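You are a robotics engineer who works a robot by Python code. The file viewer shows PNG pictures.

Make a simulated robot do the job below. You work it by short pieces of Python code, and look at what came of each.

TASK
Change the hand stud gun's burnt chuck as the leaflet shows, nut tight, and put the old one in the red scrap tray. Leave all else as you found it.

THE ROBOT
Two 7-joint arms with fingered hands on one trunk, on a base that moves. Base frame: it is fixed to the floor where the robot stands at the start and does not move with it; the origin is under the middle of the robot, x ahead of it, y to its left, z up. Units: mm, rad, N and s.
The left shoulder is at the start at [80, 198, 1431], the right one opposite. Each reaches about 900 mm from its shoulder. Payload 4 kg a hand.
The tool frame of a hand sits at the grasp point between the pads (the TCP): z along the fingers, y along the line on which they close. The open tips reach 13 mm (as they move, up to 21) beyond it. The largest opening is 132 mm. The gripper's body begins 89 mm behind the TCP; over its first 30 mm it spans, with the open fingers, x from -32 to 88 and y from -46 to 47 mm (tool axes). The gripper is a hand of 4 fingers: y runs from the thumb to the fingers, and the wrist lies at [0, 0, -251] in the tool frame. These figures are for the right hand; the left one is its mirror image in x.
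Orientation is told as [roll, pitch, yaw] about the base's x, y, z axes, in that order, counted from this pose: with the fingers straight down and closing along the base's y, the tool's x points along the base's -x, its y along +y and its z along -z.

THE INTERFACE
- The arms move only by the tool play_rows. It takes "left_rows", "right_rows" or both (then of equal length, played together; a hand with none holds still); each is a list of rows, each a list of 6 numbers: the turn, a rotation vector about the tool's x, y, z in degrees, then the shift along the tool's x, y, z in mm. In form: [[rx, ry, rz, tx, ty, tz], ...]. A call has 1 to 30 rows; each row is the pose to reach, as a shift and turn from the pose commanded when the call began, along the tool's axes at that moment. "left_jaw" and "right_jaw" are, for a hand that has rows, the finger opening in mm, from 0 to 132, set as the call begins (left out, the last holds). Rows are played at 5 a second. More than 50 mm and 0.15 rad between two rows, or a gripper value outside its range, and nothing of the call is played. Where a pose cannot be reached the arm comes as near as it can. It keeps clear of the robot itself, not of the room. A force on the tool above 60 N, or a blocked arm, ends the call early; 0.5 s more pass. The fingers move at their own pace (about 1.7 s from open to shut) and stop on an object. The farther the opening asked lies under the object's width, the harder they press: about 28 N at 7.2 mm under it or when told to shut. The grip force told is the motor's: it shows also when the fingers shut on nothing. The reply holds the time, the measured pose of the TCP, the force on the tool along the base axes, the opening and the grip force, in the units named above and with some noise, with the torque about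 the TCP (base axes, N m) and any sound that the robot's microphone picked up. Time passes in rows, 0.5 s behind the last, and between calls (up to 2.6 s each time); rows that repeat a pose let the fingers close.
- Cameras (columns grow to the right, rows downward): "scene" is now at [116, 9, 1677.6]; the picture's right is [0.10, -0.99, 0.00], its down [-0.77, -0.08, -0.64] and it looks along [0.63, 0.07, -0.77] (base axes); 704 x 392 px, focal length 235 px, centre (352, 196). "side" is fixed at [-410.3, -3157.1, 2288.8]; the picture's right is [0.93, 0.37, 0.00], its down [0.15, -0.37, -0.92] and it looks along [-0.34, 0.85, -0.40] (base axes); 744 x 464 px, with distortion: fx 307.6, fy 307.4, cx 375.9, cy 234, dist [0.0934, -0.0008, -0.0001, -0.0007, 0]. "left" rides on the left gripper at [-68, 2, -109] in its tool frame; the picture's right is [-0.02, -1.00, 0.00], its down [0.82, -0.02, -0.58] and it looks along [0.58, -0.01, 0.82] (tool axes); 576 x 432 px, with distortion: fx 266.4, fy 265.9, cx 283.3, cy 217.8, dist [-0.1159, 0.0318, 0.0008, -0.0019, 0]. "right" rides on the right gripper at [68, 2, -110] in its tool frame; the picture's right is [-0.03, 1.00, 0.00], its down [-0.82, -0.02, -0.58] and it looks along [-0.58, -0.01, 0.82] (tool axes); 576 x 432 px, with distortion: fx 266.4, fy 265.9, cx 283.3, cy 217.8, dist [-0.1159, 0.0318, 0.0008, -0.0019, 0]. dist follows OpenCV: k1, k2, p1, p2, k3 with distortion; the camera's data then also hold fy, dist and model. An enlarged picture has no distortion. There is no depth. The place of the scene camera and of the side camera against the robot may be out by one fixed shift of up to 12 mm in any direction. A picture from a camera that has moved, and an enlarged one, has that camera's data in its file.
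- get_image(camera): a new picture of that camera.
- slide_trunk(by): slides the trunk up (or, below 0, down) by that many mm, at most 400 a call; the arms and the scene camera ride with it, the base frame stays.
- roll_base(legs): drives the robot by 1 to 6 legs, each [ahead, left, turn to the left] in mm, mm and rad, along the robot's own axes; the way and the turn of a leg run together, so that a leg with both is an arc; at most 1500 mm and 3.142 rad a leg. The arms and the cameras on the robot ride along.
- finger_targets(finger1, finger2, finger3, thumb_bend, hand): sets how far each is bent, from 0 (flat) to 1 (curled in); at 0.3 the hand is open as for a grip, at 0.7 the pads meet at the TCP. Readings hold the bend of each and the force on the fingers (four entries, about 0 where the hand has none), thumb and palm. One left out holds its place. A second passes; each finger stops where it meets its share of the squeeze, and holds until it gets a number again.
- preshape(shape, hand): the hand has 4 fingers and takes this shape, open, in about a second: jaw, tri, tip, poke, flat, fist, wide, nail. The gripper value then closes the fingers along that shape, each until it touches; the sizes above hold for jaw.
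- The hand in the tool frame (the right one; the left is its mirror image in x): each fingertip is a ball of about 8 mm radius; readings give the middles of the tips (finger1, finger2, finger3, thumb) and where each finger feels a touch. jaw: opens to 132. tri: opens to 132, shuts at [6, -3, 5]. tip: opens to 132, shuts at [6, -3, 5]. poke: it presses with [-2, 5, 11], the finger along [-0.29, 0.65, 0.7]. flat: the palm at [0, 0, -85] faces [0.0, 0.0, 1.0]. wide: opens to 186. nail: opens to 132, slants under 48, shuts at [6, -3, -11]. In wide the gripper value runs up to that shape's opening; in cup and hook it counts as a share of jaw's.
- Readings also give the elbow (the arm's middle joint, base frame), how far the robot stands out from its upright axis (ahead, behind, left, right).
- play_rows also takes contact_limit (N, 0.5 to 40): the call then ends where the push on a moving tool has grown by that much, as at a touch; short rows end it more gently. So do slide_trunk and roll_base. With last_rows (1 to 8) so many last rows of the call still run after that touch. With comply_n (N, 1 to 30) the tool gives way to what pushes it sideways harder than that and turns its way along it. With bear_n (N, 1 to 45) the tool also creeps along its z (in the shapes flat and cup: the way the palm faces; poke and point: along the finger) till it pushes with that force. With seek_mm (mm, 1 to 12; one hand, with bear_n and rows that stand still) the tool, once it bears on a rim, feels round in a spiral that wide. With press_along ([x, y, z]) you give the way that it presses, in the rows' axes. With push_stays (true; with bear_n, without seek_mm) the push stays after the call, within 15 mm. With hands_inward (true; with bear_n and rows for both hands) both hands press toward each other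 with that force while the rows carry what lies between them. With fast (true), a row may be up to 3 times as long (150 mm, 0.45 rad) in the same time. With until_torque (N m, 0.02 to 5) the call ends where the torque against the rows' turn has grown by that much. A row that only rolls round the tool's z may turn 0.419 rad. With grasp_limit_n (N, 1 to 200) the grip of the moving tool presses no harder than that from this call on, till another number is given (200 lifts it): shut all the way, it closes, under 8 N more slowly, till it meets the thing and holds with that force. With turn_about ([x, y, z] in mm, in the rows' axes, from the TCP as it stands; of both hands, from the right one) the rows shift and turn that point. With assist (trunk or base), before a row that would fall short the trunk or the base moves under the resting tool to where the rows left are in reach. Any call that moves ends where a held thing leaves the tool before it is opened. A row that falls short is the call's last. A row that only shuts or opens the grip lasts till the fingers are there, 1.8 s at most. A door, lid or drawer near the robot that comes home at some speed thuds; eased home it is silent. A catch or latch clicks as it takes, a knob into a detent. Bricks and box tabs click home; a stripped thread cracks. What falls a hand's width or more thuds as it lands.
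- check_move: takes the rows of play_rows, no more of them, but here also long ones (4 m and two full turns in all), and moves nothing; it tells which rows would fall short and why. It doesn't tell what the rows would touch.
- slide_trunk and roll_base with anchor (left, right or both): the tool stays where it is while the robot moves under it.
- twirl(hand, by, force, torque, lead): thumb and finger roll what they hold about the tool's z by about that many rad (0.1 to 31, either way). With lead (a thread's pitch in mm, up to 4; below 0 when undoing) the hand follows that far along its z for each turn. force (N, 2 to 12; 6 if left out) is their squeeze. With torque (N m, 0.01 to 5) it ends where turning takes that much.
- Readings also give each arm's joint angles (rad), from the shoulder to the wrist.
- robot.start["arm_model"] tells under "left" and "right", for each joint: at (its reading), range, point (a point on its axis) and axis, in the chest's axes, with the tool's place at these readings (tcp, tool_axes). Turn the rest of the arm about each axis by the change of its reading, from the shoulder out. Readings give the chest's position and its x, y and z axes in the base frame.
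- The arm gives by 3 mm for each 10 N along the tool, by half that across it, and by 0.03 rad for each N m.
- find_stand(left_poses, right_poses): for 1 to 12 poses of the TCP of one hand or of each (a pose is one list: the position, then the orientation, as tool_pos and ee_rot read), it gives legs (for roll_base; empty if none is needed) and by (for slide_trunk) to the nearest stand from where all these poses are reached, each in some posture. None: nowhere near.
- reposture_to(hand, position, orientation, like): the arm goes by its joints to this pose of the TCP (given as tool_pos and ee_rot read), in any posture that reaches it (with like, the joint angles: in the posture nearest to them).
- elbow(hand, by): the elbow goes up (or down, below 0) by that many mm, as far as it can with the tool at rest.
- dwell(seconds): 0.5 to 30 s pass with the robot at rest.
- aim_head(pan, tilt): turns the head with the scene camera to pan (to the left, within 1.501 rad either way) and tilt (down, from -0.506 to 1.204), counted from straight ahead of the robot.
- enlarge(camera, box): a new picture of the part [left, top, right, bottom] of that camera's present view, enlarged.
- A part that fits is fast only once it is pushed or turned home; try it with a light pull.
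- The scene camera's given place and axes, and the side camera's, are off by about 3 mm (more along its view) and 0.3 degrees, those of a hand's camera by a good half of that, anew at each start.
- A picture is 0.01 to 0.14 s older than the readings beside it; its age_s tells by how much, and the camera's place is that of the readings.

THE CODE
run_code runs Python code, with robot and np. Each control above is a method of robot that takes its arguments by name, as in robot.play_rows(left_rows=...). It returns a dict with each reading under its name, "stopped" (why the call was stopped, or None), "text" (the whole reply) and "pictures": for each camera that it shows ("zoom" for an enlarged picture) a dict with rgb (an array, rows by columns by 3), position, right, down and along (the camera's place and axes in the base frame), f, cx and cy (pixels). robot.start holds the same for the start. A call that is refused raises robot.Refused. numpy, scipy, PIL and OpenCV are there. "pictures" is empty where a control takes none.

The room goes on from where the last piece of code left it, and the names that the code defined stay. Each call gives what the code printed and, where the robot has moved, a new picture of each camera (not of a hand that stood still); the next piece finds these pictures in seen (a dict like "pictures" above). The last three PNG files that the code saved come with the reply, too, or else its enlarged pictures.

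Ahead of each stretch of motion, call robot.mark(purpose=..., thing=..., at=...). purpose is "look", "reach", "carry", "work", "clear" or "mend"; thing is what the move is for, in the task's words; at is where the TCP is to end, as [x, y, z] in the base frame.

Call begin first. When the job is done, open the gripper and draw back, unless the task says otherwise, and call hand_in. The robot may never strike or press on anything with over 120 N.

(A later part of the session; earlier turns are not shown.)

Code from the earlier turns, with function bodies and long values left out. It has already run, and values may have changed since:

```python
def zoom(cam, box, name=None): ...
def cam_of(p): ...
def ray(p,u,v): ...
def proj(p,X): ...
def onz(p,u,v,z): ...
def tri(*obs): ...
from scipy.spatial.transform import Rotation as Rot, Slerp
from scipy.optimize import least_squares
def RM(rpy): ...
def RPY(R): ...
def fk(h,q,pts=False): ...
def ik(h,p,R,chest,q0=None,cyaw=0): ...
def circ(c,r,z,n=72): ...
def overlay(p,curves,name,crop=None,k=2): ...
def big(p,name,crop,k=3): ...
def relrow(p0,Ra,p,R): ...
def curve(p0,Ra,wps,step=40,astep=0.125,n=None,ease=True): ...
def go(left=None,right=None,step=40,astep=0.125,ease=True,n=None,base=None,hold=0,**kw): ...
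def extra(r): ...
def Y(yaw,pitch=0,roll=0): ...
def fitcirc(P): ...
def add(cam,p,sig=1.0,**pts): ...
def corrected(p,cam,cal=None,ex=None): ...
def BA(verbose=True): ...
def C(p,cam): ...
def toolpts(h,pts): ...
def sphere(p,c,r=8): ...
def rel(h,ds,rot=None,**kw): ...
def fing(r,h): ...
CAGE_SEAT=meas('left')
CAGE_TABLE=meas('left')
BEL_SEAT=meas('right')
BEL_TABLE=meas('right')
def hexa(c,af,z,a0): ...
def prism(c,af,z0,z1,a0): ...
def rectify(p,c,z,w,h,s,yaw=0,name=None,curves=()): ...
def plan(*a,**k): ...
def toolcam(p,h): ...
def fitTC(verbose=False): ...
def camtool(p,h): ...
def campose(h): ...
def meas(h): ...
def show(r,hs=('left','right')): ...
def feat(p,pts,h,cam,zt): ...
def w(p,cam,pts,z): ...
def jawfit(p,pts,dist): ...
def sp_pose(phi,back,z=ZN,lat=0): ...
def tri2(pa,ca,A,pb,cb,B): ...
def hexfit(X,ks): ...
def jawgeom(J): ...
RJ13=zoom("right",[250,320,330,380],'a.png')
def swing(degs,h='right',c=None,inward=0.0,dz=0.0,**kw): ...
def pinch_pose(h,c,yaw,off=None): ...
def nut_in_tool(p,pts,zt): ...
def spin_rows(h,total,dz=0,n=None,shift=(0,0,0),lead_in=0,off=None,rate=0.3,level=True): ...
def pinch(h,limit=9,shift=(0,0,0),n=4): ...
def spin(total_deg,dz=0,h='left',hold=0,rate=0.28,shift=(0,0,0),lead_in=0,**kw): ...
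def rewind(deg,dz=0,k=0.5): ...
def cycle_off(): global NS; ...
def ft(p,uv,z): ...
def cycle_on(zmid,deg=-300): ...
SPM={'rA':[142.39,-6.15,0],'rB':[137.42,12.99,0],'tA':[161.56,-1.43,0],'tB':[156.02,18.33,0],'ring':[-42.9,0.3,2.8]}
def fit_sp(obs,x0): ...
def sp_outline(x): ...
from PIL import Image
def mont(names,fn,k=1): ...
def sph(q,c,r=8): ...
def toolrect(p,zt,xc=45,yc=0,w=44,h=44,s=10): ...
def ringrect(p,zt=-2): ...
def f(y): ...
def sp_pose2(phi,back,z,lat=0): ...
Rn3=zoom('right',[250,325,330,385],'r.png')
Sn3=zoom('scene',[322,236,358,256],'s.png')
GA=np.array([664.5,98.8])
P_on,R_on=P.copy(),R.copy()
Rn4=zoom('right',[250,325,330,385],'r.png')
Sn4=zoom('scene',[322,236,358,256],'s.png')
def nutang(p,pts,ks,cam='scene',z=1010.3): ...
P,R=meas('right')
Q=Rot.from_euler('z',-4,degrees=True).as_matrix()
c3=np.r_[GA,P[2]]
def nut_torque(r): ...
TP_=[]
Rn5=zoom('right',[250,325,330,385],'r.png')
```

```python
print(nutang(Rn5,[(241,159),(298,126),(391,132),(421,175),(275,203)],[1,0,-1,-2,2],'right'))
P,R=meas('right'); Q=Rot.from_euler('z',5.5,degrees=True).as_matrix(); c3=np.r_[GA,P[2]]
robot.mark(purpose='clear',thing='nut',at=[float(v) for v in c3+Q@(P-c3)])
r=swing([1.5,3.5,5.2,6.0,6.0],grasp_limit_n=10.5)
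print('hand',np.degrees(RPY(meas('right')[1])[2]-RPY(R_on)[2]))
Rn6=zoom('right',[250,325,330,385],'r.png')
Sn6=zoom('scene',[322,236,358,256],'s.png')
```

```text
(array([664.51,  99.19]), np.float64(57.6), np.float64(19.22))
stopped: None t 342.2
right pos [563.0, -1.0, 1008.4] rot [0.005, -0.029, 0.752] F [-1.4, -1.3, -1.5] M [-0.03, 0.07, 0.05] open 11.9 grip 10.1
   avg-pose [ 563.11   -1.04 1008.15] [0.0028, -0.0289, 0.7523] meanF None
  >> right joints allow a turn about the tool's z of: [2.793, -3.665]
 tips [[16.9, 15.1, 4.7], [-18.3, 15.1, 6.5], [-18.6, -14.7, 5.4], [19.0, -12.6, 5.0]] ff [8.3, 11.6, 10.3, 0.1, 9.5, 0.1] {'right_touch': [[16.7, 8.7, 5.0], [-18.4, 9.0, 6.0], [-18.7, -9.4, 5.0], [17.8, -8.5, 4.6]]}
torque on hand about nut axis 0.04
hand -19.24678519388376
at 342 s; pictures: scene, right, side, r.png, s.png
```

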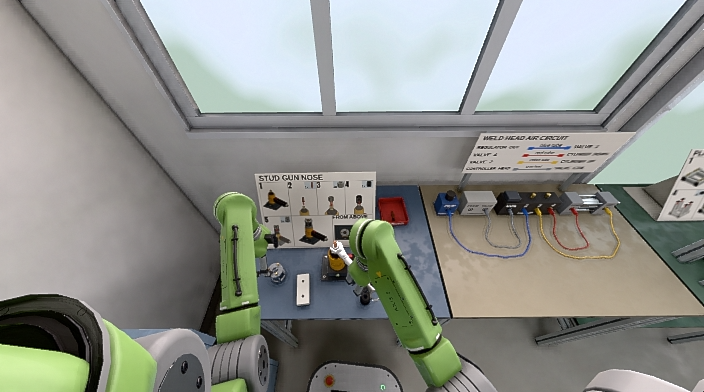

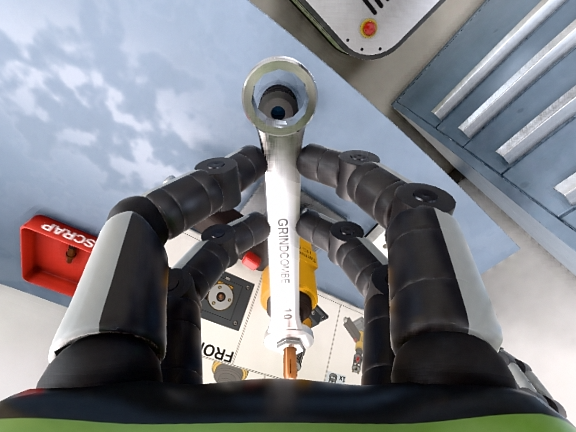

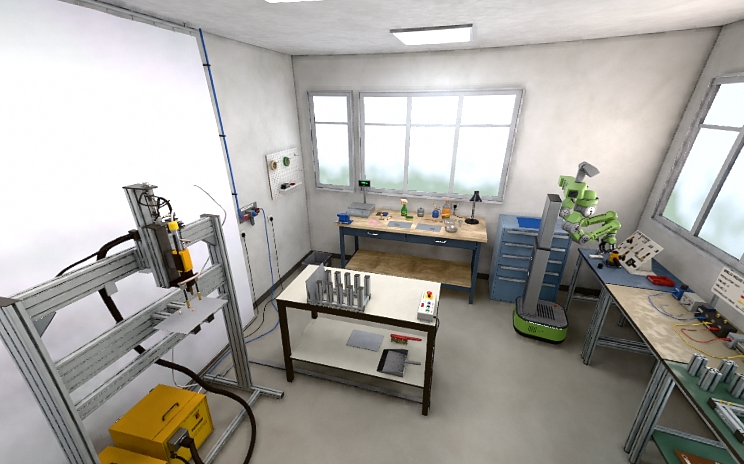

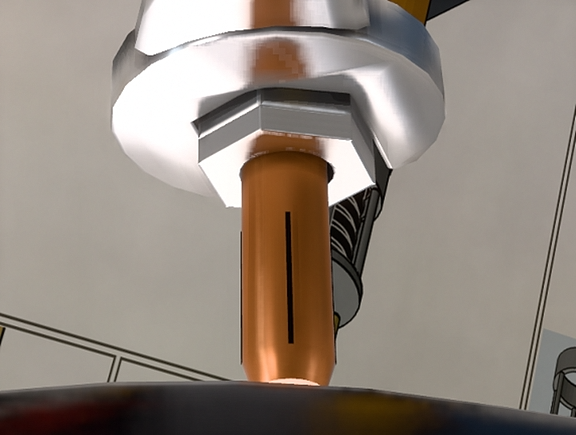

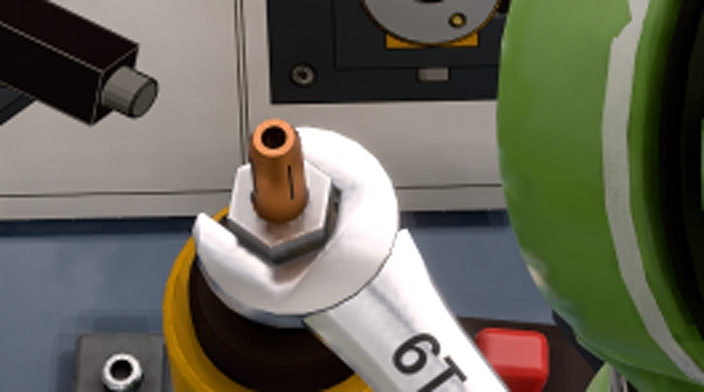

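```python
print(nutang(Sn6,[(238,167),(229,216),(273,247),(324,228),(333,179)],[0,1,2,3,4]))
P,R=meas('right'); Uw=np.array([np.cos(np.radians(57.7)),np.sin(np.radians(57.7)),0])
robot.mark(purpose='carry',thing='spanner',at=[759.0,-163.0,856.0])
r=rel('right',[-Uw*k for k in (1.5,4.5,9,14,20,27,34)],contact_limit=5); fing(r,'right')
P,R=meas('right')
YS2=3.45; TS=np.array([759.0,-163.0,864.0])
Rfin=Y(YS2)@Rot.from_rotvec([0,-0.005,0]).as_matrix()
wps=[(np.array([560,-85,1008.]),Y(0.95)),(np.array([640,-150,1003.]),Y(1.75)),(np.array([725,-165,985.]),Y(2.75)),(np.array([757,-163,930.]),Y(3.4)),(TS,Rfin)]
rows=plan(None,wps,26,0.13,True,None,None)
print(len(rows['right_rows']),robot.check_move(**rows)['text'][:300])
for row in rows['right_rows']:
    Rr_=R@Rot.from_rotvec(np.radians(row[:3])).as_matrix(); Pp=P+R@np.array(row[3:])
    print(Pp.round(0),(Pp+Rr_@np.array([-156,3,10])).round(0))
```

```text
(array([664.07,  98.56]), np.float64(58.11), np.float64(18.78))
stopped: None t 344.3
right pos [544.4, -28.1, 1008.8] rot [0.003, -0.029, 0.752] F [0.5, -0.1, -2.3] M [-0.05, 0.08, 0.02] open 12.4 grip 10.5
   avg-pose [ 543.93  -28.03 1008.56] [0.0016, -0.0298, 0.7506] meanF None
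  >> right joints allow a turn about the tool's z of: [2.793, -3.491]
 tips [[16.9, 15.1, 4.7], [-18.3, 15.1, 6.5], [-18.6, -14.7, 5.4], [19.0, -12.6, 5.0]] ff [9.0, 10.9, 10.4, 0.0, 9.6, 0.0] {'right_touch': [[18.1, 9.4, 5.0], [-18.1, 8.5, 6.2], [-18.9, -9.1, 5.1], [17.9, -8.7, 5.5]]}
25 every row is in reach
right fingertips at the last pose, as now bent (base frame): [[782.0, -173.0, 859.0], [748.0, -184.0, 858.0], [739.0, -156.0, 859.0], [774.0, -146.0, 859.0]]
[ 546.  -41. 1009.] [ 653.   72. 1002.]
[ 552.  -66. 1008.] [ 650.   56. 1000.]
[ 561.  -87. 1008.] [647.  43. 998.]
[ 570. -100. 1008.] [638.  40. 998.]
[ 581. -113. 1007.] [631.  35. 997.]
[ 595. -125. 1006.] [625.  28. 996.]
[ 609. -135. 1005.] [620.  20. 995.]
[ 624. -144. 1004.] [615.  12. 994.]
[ 639. -150. 1003.] [610.   3. 993.]
[ 650. -153. 1002.] [601.  -5. 992.]
[ 661. -156. 1001.] [594. -15. 991.]
[ 673. -158.  999.] [588. -27. 989.]
[ 685. -160.  997.] [584. -42. 987.]
[ 697. -162.  994.] [582. -57. 984.]
[ 708. -164.  991.] [580. -74. 981.]
[ 718. -165.  988.] [580. -92. 978.]
[ 726. -165.  984.] [ 580. -111.  974.]
[ 735. -165.  977.] [ 583. -130.  967.]
[ 743. -164.  967.] [ 587. -149.  957.]
[ 750. -164.  954.] [ 594. -168.  944.]
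[ 755. -163.  941.] [ 601. -188.  931.]
[ 757. -163.  928.] [ 607. -206.  918.]
[ 758. -163.  902.] [ 609. -209.  893.]
[ 759. -163.  877.] [ 611. -212.  867.]
[ 759. -163.  864.] [ 611. -213.  855.]
at 344 s; pictures: scene, right, side
```

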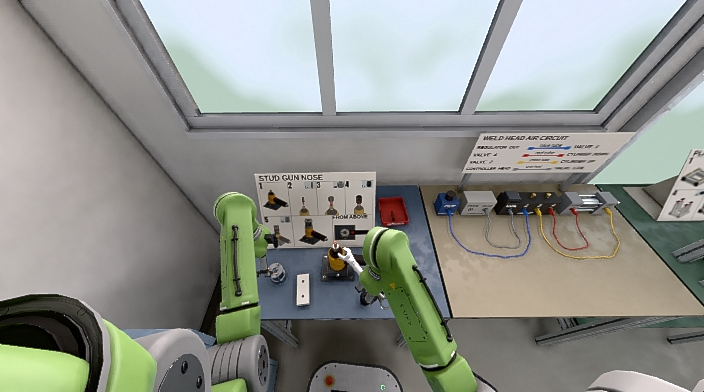

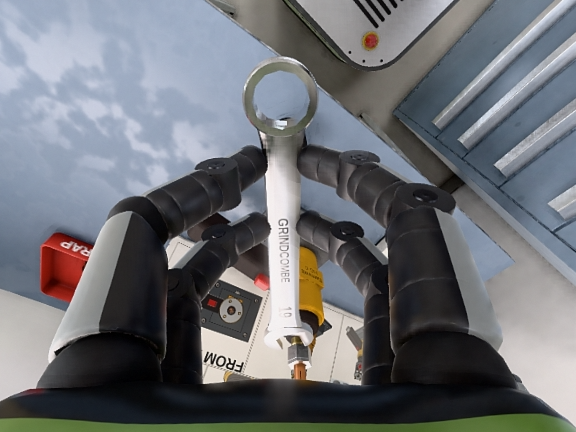

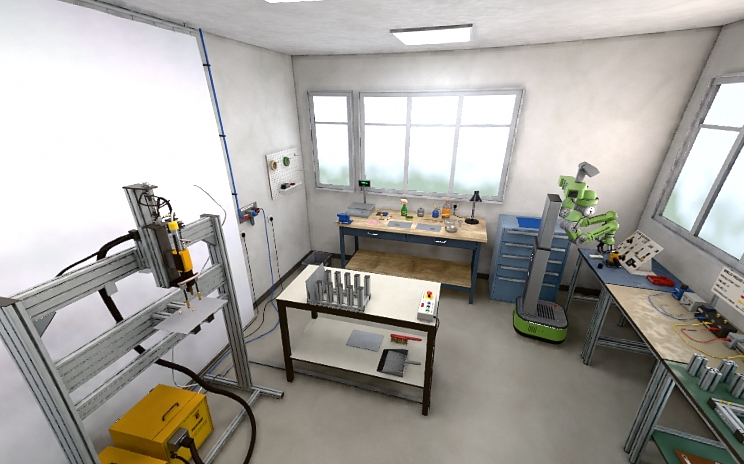

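```python
robot.mark(purpose='carry',thing='spanner',at=[759.0,-163.0,855.0])
r=robot.play_rows(**rows); show(r,['right']); extra(r); fing(r,'right')
if r['stopped'] is None and r.get('right_touch'):
    r=rel('right',[[0,0,-k] for k in (3,6,8,10,12)],contact_limit=3); fing(r,'right')
Rp1=zoom('right',[170,40,400,380],'r.png')
```

```text
stopped: stopped in row 21 (right hand): the held thing left the tool; the commanded pose is now the measured one t 348.8
right pos [747.1, -165.7, 965.0] rot [0.001, -0.006, 3.06] F [-0.1, 0.0, -0.3] M [0.0, 0.02, -0.02] open 0.1 grip 5.2
   avg-pose [ 747.26 -165.58  964.64] [0.0005, -0.0051, 3.061] meanF None
  >> right joints allow a turn about the tool's z of: [5.411, -0.873]
  >> stopped in row 21 (right hand): the held thing left the tool; the commanded pose is now the measured one
 tips [[18.0, 7.9, 6.1], [-18.4, 7.0, 5.5], [-17.5, -7.0, 5.7], [19.3, -7.0, 6.1]] ff [0.0, 0.0, 0.1, 0.1, 0.0, 0.0] {}
at 349 s; pictures: scene, right, side, r.png
```

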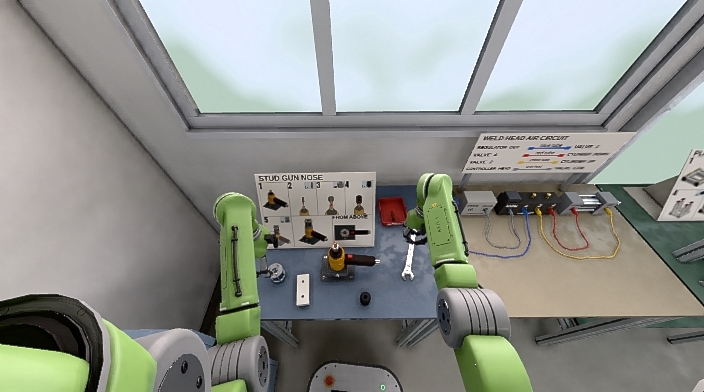

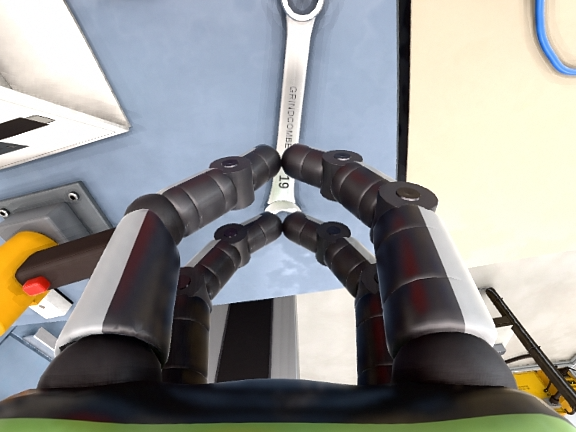

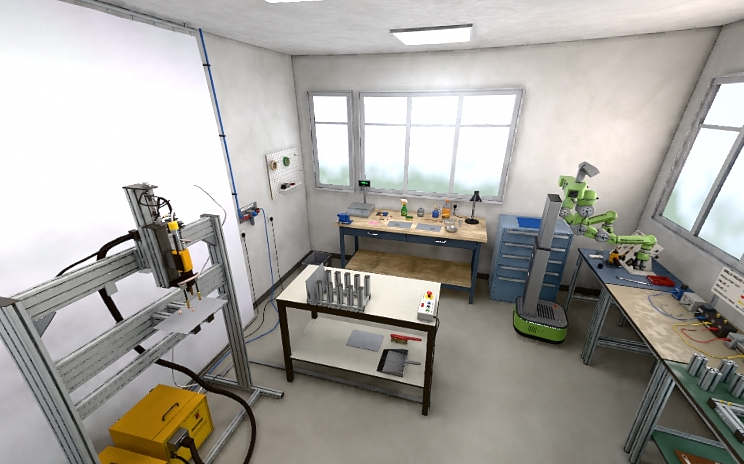

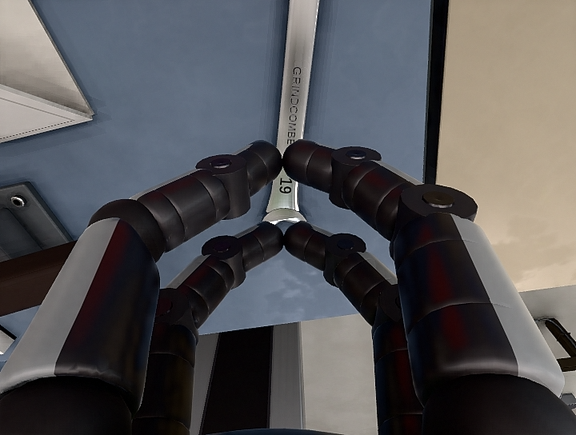

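```python
print(r['text'][-600:])
Sd=zoom('scene',[385,225,445,290],'s.png')
pr=robot.get_image(camera='right')['pictures']['right']
x0=np.array([763.3,-161.3,846,0,0,0.291+np.pi])
def fullout(x):
    Rm=Rot.from_euler('xyz',x[3:]).as_matrix(); T=lambda A:np.array(A)@Rm.T+x[:3]
    return sp_outline(x)
overlay(C(Sd,'scene'),sp_outline(x0),'s2.png',k=2)
Image.fromarray(pr['rgb']).resize((1152,864),Image.LANCZOS).save('r.png')
```

```text
], [-17.5, -7.0, 5.7], [19.3, -7.0, 6.1]]
right_joint angles: [-0.07, -0.04, 1.138, 0.578, 2.443, 2.068, -2.121]
right_elbow: [435.4, -186.3, 1224.4]
right joints allow a turn about the tool's z of: [5.411, -0.873]
trunk travel left (down, up): [-843.0, -3.0]
robot x, y, heading: [201.4, 2.6, -0.001]
stands out: [642.0, 275.0, 402.0, 275.0]
chest position: [203.1, 1.2, 1432.4]
chest axes: [[1.0, -0.0009, -0.0015], [0.0009, 1.0, -0.0003], [0.0015, 0.0003, 1.0]]
head pan, tilt: [0.103, 0.881]
stopped in row 21 (right hand): the held thing left the tool; the commanded pose is now the measured one
at 349 s; pictures: s.png, s2.png, r.png
```

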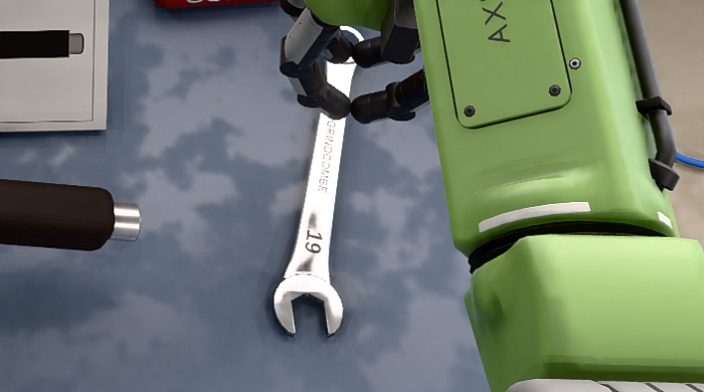

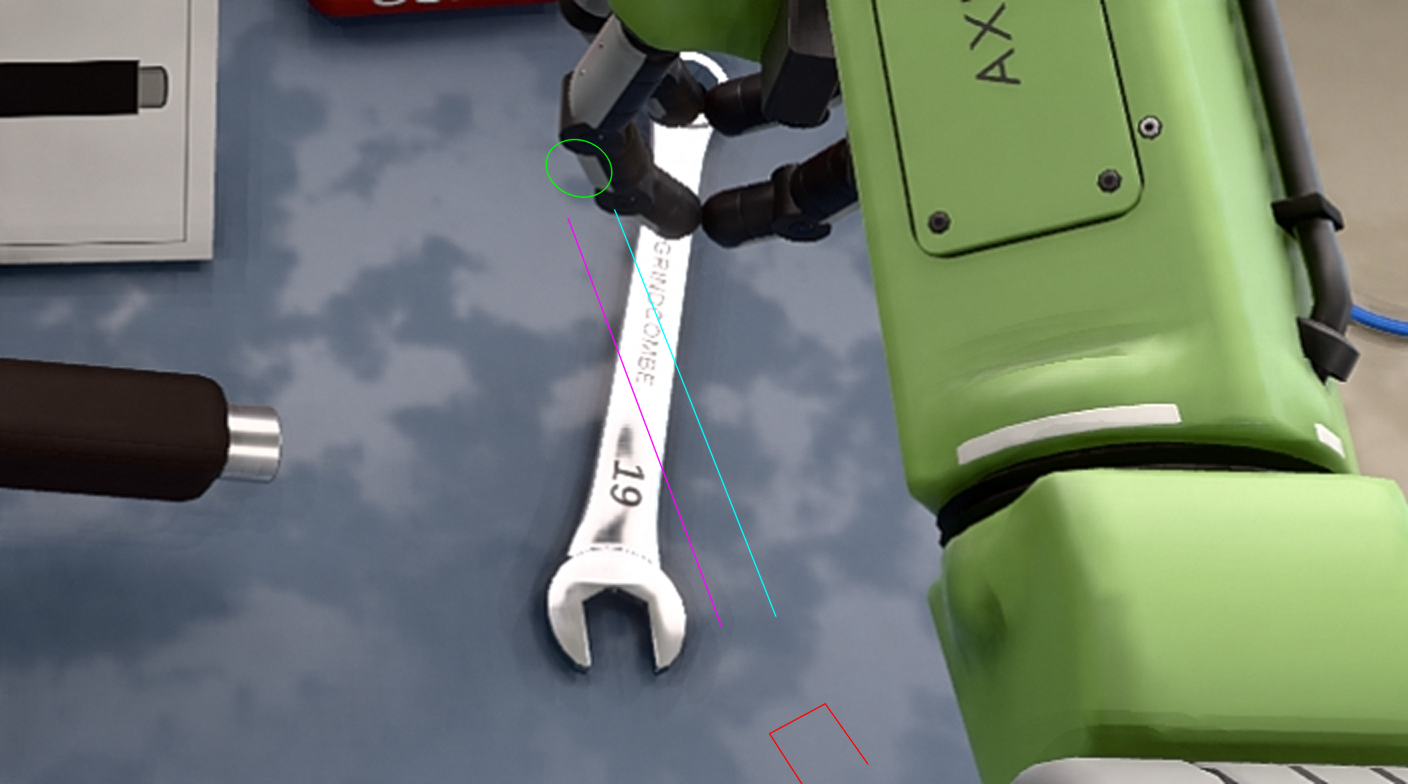

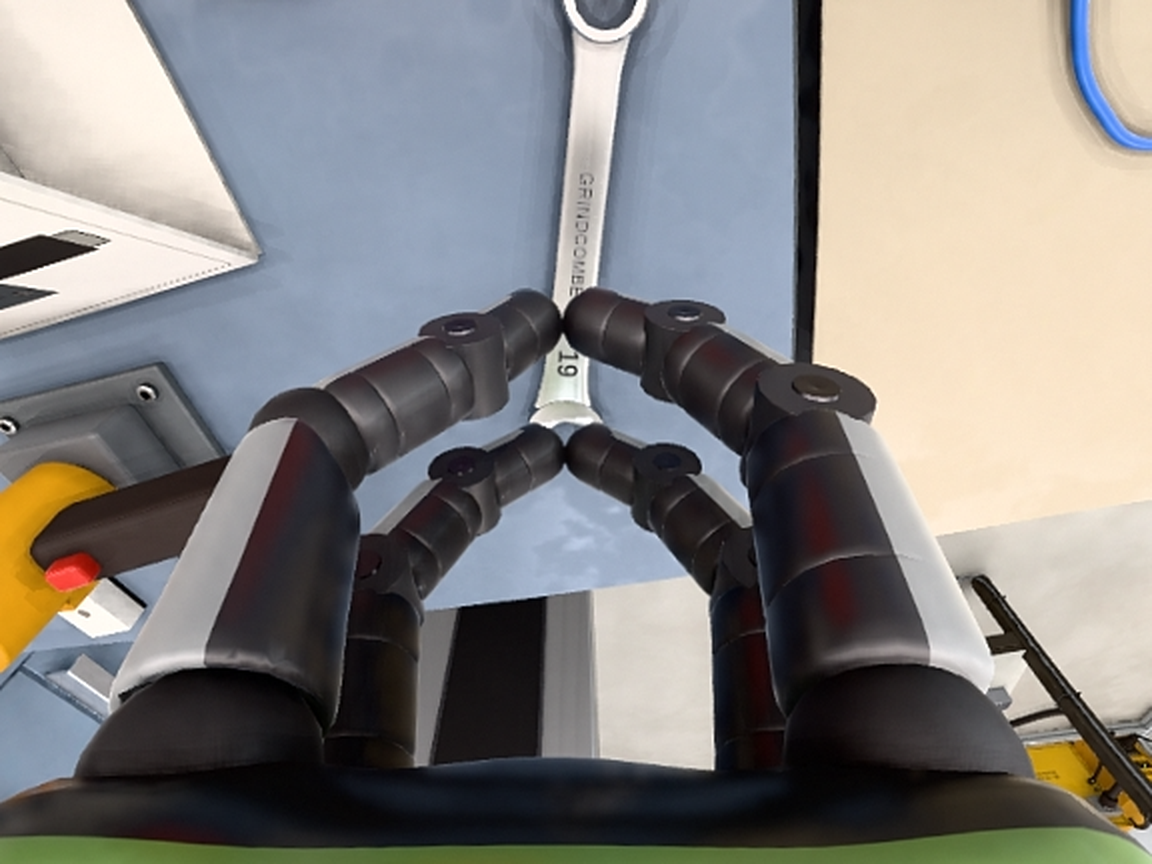

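```python
obs=[(C(Sd,'scene'),k,uv,1.5) for k,uv in zip(('rA','rB','tA','tB'),[(291,301),(324,299),(295,333),(328,334)])]+[(C(pr,'right'),'ring',(302.5,1.5),2),(C(Sd,'scene'),'ring',(344,44),3)]
def f(y):
    x=np.r_[y[:2],847.0,0,0.011,y[2]]; Rm=Rot.from_euler('xyz',x[3:]).as_matrix()
    return np.concatenate([(proj(p,x[:3]+Rm@np.array(SPM[k]))[0]-uv)/s for p,k,uv,s in obs])
s=least_squares(f,[800,-180,2.98]); xd=np.r_[s.x[:2],847,0,0.011,s.x[2]]; print(xd.round(3).tolist(),s.fun.round(1))
overlay(C(pr,'right'),sp_outline(xd),'r.png',k=2)
hd=xd[5]; ed=np.array([np.cos(hd),np.sin(hd),0])
LX=56.0
TN=np.r_[(xd[:3]+LX*ed)[:2],846.0]; print(TN)
robot.mark(purpose='mend',thing='spanner',at=[float(TN[0]),float(TN[1]),836.5])
r=robot.preshape(shape='nail',hand='right'); show(r,['right'])
r=go(right=[(TN+[0,0,40],Y(hd)),(TN,Y(hd))],step=18,right_jaw=30,hold=1); fing(r,'right')
Rp2=zoom('right',[180,110,390,270],'r2.png')
```

```text
[797.17, -179.999, 847.0, 0.0, 0.011, 2.932] [-0.1 -0.2  0.2  2.2 -1.   0.5  0.3  0.6 -0.5 -3.5  1.  -0.6]
[ 742.4  -168.34  846.  ]
stopped: None t 349.7
right pos [747.5, -164.2, 963.9] rot [0.001, -0.006, 3.06] F [-0.2, -0.3, -0.2] M [-0.03, 0.02, -0.01] open 122.0 grip 0.0
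   avg-pose [ 747.55 -164.14  963.94] [0.0001, -0.0057, 3.0596] meanF None
stopped: None t 352.1
right pos [741.4, -166.9, 849.1] rot [-0.002, 0.003, 2.938] F [-0.5, -0.5, 0.4] M [0.0, 0.0, 0.0] open 29.5 grip 0.2
   avg-pose [ 741.42 -167.12  849.38] [-0.0018, 0.0025, 2.938] meanF None
  >> right joints allow a turn about the tool's z of: [4.887, -1.222]
 tips [[17.6, 20.3, -12.2], [-18.2, 21.1, -10.9], [-18.3, -19.8, -12.2], [17.6, -23.6, -10.5]] ff [0.0, 0.0, 0.0, 0.0, 0.0, 0.1] {}
at 352 s; pictures: scene, right, side, r.png, r2.png
```

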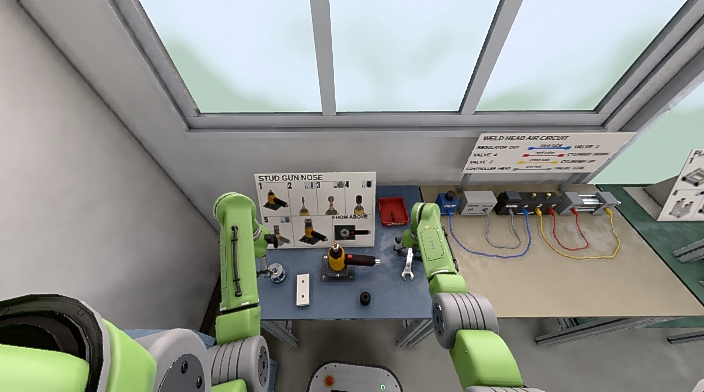

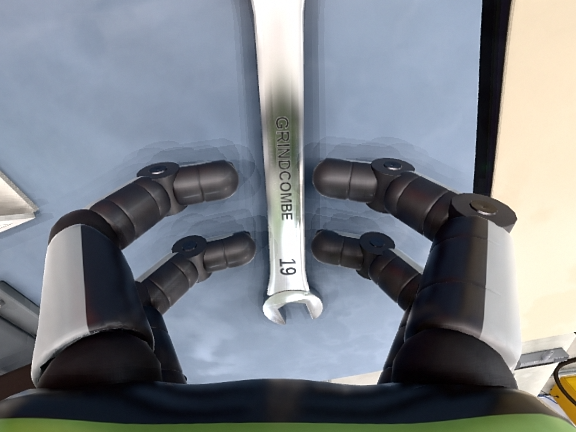

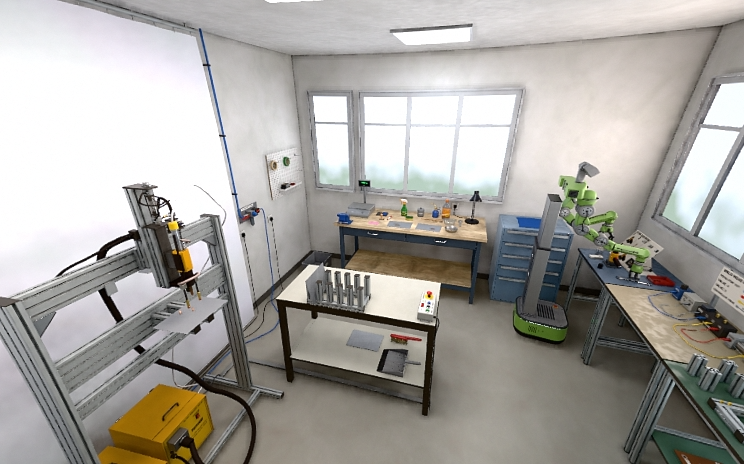

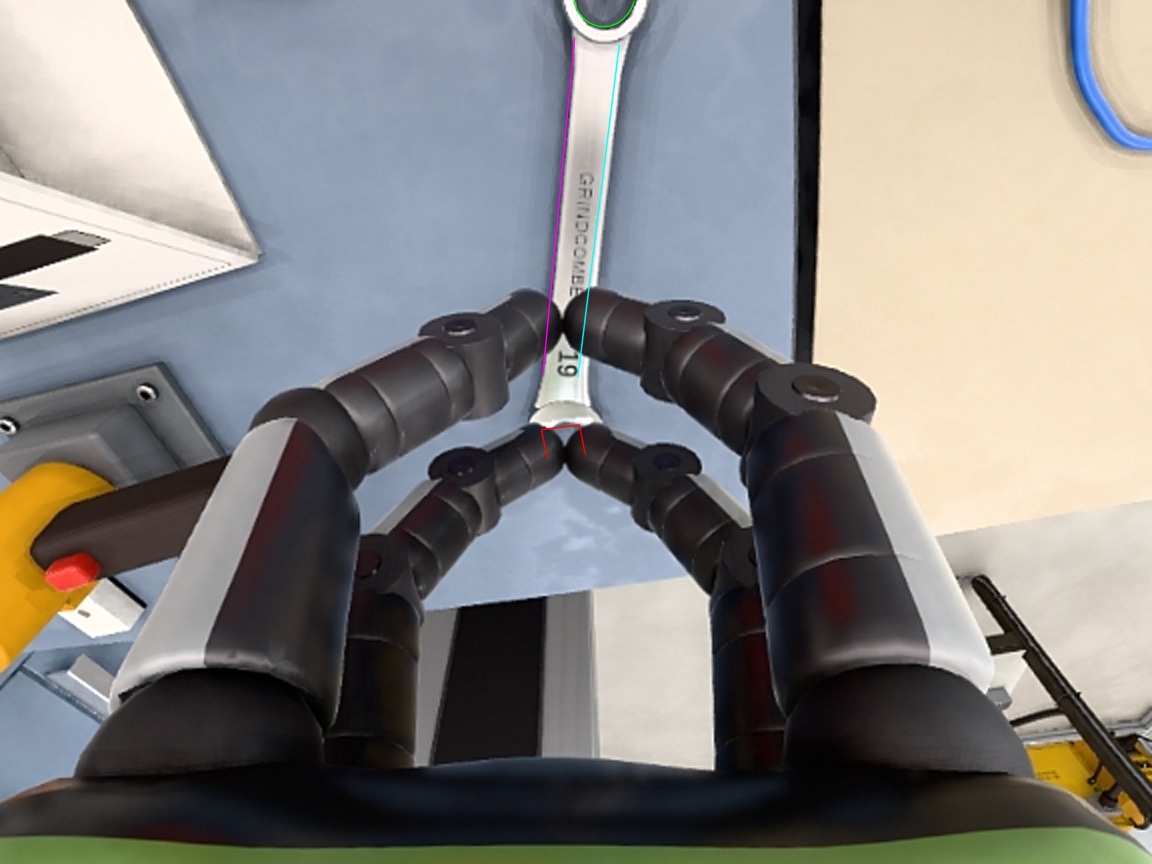

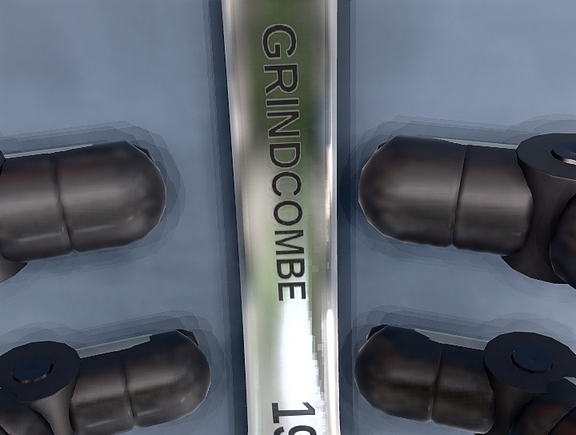

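```python
P,R=meas('right')
Fs=feat(Rp2,[(228,80),(337,80),(244,330),(338,330)],'right','right',P[2]-844.5); print(Fs.round(2))
ya=(Fs[0]+Fs[1])/2; yb=(Fs[2]+Fs[3])/2; sl=(yb[1]-ya[1])/(yb[0]-ya[0]); y0=ya[1]-sl*ya[0]-0.7
dy=y0+0.3; dyaw=-np.arctan(sl); print(dy,dyaw)
d=dy*R[:,1]; dz=840.0-P[2]
robot.mark(purpose='mend',thing='spanner',at=[float(P[0]+d[0]),float(P[1]+d[1]),836.5])
r=rel('right',[d*0.6+[0,0,dz*0.25],d+[0,0,dz*0.6],d+[0,0,dz]],rot=[[0,0,dyaw*k] for k in (0.6,1,1)],contact_limit=3)
r=robot.play_rows(right_rows=[[0,0,0,0,0,0]]*4,bear_n=3); show(r,['right']); extra(r)
r=robot.play_rows(right_rows=[[0,0,0,0,0,0]]*5,right_jaw=0,grasp_limit_n=5,bear_n=3); show(r,['right']); extra(r); fing(r,'right')
PN0,RN0=meas('right')
r=robot.play_rows(right_rows=[[0,0,0,0,0,z] for z in (-4,-10,-14)]); show(r,['right']); extra(r); fing(r,'right')
Rp3=zoom('right',[170,40,400,380],'r2.png')
```

```text
[[ 30.09  -6.6    4.88]
 [ 29.65  11.07   4.88]
 [-21.48  -6.88   4.88]
 [-21.96  12.38   4.88]]
2.1315394531160603 0.009950693814847544
stopped: None t 353.2
right pos [741.3, -169.9, 840.3] rot [-0.003, 0.005, 2.946] F [0.4, -0.5, 0.5] M [0.01, 0.01, -0.02] open 29.3 grip 0.0
   avg-pose [ 740.97 -170.82  840.19] [-0.0026, 0.0041, 2.9467] meanF None
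  >> right joints allow a turn about the tool's z of: [4.887, -1.222]
stopped: None t 354.2
right pos [741.5, -171.7, 837.8] rot [-0.003, 0.005, 2.946] F [0.2, -0.1, 2.1] M [0.02, 0.01, 0.0] open 29.6 grip 0.1
   avg-pose [ 741.99 -170.94  837.51] [-0.0034, 0.006, 2.9463] meanF [0.23, 0.4, 0.61]
  >> right joints allow a turn about the tool's z of: [4.887, -1.222]
stopped: None t 355.7
right pos [742.9, -171.7, 836.8] rot [-0.003, 0.005, 2.946] F [-0.1, 0.7, 2.2] M [0.03, -0.02, 0.0] open 15.7 grip 4.7
   avg-pose [ 742.49 -171.02  836.31] [-0.0036, 0.0047, 2.9466] meanF [0.06, 0.23, 2.82]
  >> right joints allow a turn about the tool's z of: [4.887, -1.222]
 tips [[17.6, 13.8, -10.3], [-17.7, 14.2, -12.2], [-17.3, -15.6, -11.8], [18.0, -16.4, -11.1]] ff [3.4, 3.6, 3.8, 0.0, 3.4, 0.0] {'right_touch': [[18.3, 7.9, -10.1], [-19.0, 8.9, -8.7], [-18.8, -11.1, -8.7], [17.5, -9.4, -8.4]]}
stopped: None t 356.6
right pos [740.3, -169.9, 847.6] rot [-0.003, 0.005, 2.946] F [0.8, -0.1, -2.4] M [0.0, 0.0, -0.01] open 14.4 grip 4.7
   avg-pose [ 740.79 -170.92  847.78] [-0.002, 0.0049, 2.947] meanF None
  >> right joints allow a turn about the tool's z of: [4.887, -1.222]
 tips [[17.6, 13.8, -10.3], [-18.8, 13.9, -10.6], [-17.3, -15.6, -11.8], [18.5, -15.2, -10.9]] ff [2.2, 2.8, 3.2, 0.0, 1.8, 0.0] {'right_touch': [[15.0, 8.5, -4.1], [-23.2, 8.6, -4.4], [-21.8, -10.4, -4.3], [17.0, -10.2, -3.4]]}
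at 357 s; pictures: scene, right, side, r2.png
```

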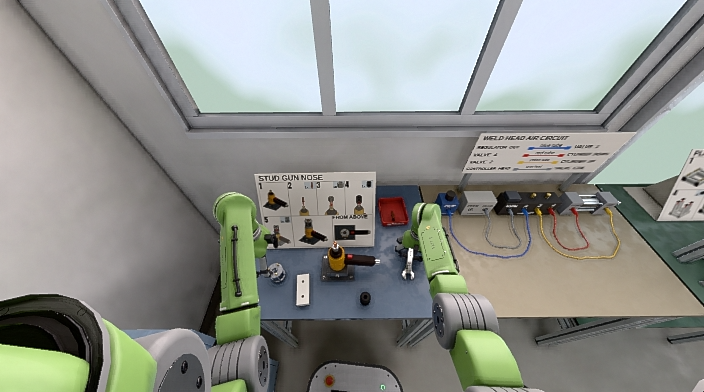

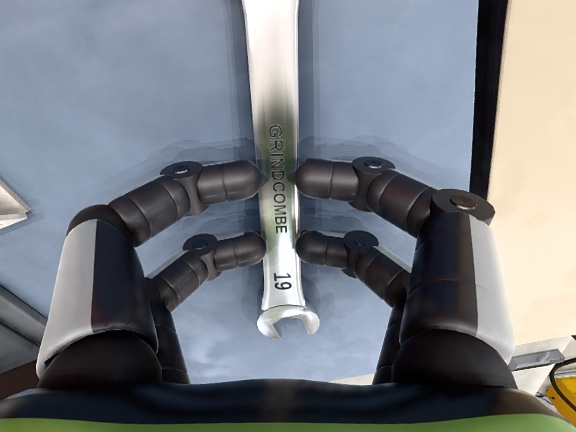

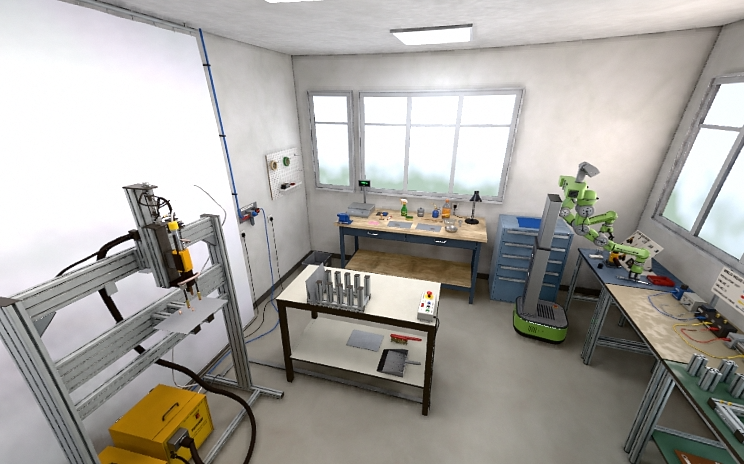

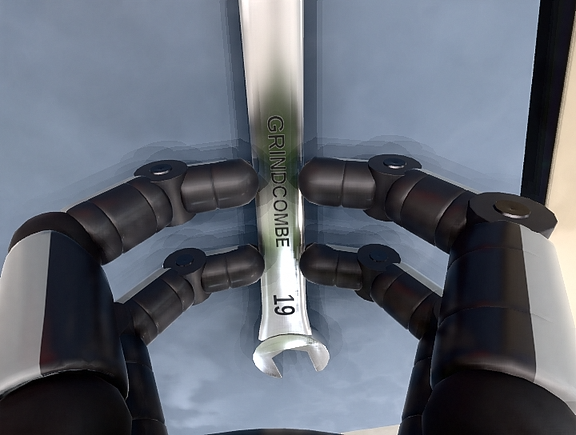

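```python
TS=np.array([709.2,-177.5,837.0])
robot.mark(purpose='carry',thing='spanner',at=[float(v) for v in TS])
r=go(right=[(np.array([724,-174.5,849.]),Y(3.19)),(TS+[0,0,10],Y(3.433))],step=6,astep=0.06); fing(r,'right')
r=rel('right',[[0,0,-k] for k in (3,6,8,10,11.5)],contact_limit=2.5); fing(r,'right')
Rp4=zoom('right',[170,40,400,380],'r2.png')
```

```text
stopped: None t 358.9
right pos [709.8, -176.2, 848.5] rot [0.002, -0.005, -2.852] F [0.5, 0.8, -1.7] M [0.04, -0.03, 0.0] open 14.3 grip 4.7
   avg-pose [ 709.63 -176.5   848.9 ] [0.0011, -0.0055, -2.8524] meanF None
  >> right joints allow a turn about the tool's z of: [5.411, -0.698]
 tips [[17.6, 13.8, -10.3], [-18.8, 13.9, -10.6], [-17.3, -15.6, -11.8], [18.5, -15.2, -10.9]] ff [2.1, 2.8, 3.0, 0.0, 1.9, 0.0] {'right_touch': [[14.7, 7.7, -4.0], [-22.7, 9.3, -3.9], [-21.1, -9.8, -4.0], [17.3, -10.2, -3.6]]}
stopped: stopped in row 5 (right hand): the force on the tool changed by as much as was asked; the commanded pose now lies on the row's line, as far along as the tool got t 360.4
right pos [709.5, -175.5, 841.0] rot [0.002, -0.005, -2.855] F [0.2, -0.2, -1.7] M [0.01, -0.02, 0.0] open 14.3 grip 5.2
   avg-pose [ 709.53 -175.48  841.34] [0.001, -0.0054, -2.8547] meanF None
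  >> right joints allow a turn about the tool's z of: [5.411, -0.698]
  >> stopped in row 5 (right hand): the force on the tool changed by as much as was asked; the commanded pose now lies on the row's line, as far along as the tool got
 tips [[17.6, 13.8, -10.3], [-18.8, 13.9, -10.6], [-17.3, -15.6, -11.8], [18.5, -15.2, -10.9]] ff [2.6, 2.8, 3.1, 0.0, 2.5, 0.0] {'right_touch': [[14.8, 8.4, -4.3], [-23.3, 9.2, -4.1], [-22.1, -10.1, -3.8], [18.3, -9.6, -3.7]]}
at 360 s; pictures: scene, right, side, r2.png
```

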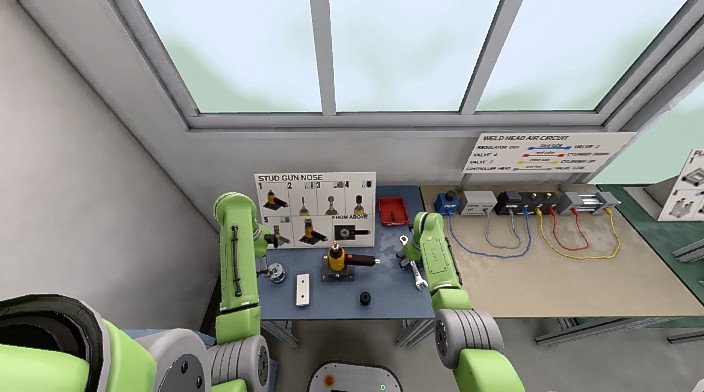

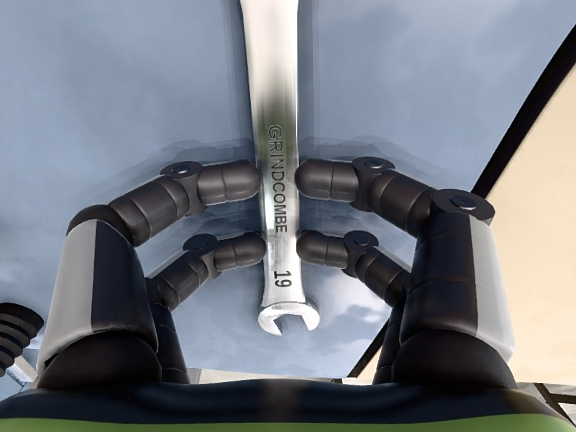

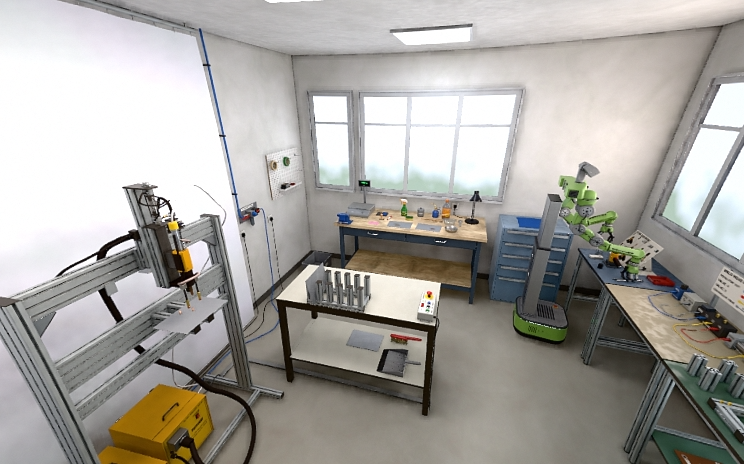

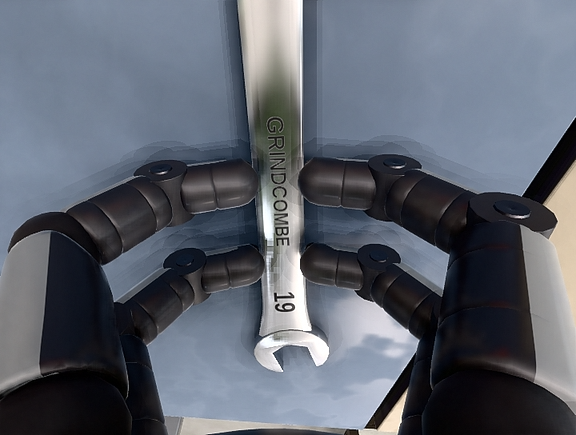

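```python
print(BEL_TABLE,BEL_SEAT,CAGE_TABLE,CAGE_SEAT)
P,R=meas('right')
robot.mark(purpose='clear',thing='spanner',at=[float(P[0]),float(P[1]),875.0])
r=robot.play_rows(right_rows=[[0,0,0,0,0,z] for z in (1,1,0.5,-4,-14,-30)],right_jaw=32,grasp_limit_n=14); show(r,['right']); extra(r)
TB=np.array([560.5,-4.5,925.0])
robot.mark(purpose='reach',thing='bellows',at=[560.5,-4.5,866.0])
wps=[(np.array([690,-172,915.]),Y(3.1)),(np.array([620,-140,935.]),Y(2.0)),(np.array([570,-60,935.]),Y(0.85)),(TB,Y(0.11))]
rows=plan(None,wps,40,0.145,True,None,None); print(len(rows['right_rows']),robot.check_move(**rows)['text'][:200])
r=robot.play_rows(**rows,right_jaw=60); show(r,['right']); extra(r)
r=robot.preshape(shape='jaw',hand='right'); show(r,['right'])
Sd2=zoom('scene',[385,225,445,300],'s.png')
overlay(C(Sd2,'scene'),sp_outline(x0),'s2.png',k=2)
Rb1=zoom('right',[200,60,380,200],'r2.png')
```

```text
(array([561.1,  -3.9, 866.2]), array([[-0.99, -0.1 ,  0.  ],
       [-0.1 ,  0.99,  0.  ],
       [-0.  ,  0.  , -1.  ]])) (array([ 666.4,   98.5, 1000.3]), array([[-0.99, -0.11, -0.  ],
       [-0.11,  0.99, -0.  ],
       [ 0.  , -0.  , -1.  ]])) (array([611.7, 307.7, 859.2]), array([[-0.11,  0.99, -0.  ],
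       [ 0.99,  0.11,  0.  ],
       [ 0.  ,  0.  , -1.  ]])) (array([664.9,  97.8, 979.3]), array([[-0.11,  0.99, -0.  ],
       [ 0.99,  0.11, -0.01],
       [-0.01, -0.  , -1.  ]]))
stopped: None t 362.0
right pos [709.9, -176.7, 874.2] rot [0.002, -0.003, -2.855] F [0.0, -0.3, 0.0] M [0.01, 0.02, 0.02] open 31.3 grip 0.1
   avg-pose [ 710.08 -176.36  873.53] [0.002, -0.0034, -2.8562] meanF None
  >> right joints allow a turn about the tool's z of: [5.411, -0.698]
24 every row is in reach
right fingertips at the last pose, as now bent (base frame): [[540.0, 15.0, 937.0], [575.0, 20.0, 937.0], [581.0, -28.0, 937.0], [545.0, -32.0, 937.0]]
stopped: None t 367.2
right pos [559.1, -5.8, 926.5] rot [0.006, 0.001, 0.117] F [0.2, -0.8, -0.2] M [0.0, 0.02, 0.01] open 59.5 grip 0.0
   avg-pose [558.69  -6.24 926.39] [0.0047, 0.0021, 0.1165] meanF None
  >> right joints allow a turn about the tool's z of: [1.92, -4.363]
stopped: None t 368.1
right pos [559.2, -6.2, 926.0] rot [0.004, 0.004, 0.114] F [-0.1, 0.4, -1.3] M [0.01, -0.04, -0.01] open 126.7 grip 0.1
   avg-pose [558.75  -6.63 926.  ] [0.0032, 0.0041, 0.1145] meanF None
at 368 s; pictures: scene, right, side, s.png, s2.png, r2.png
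```

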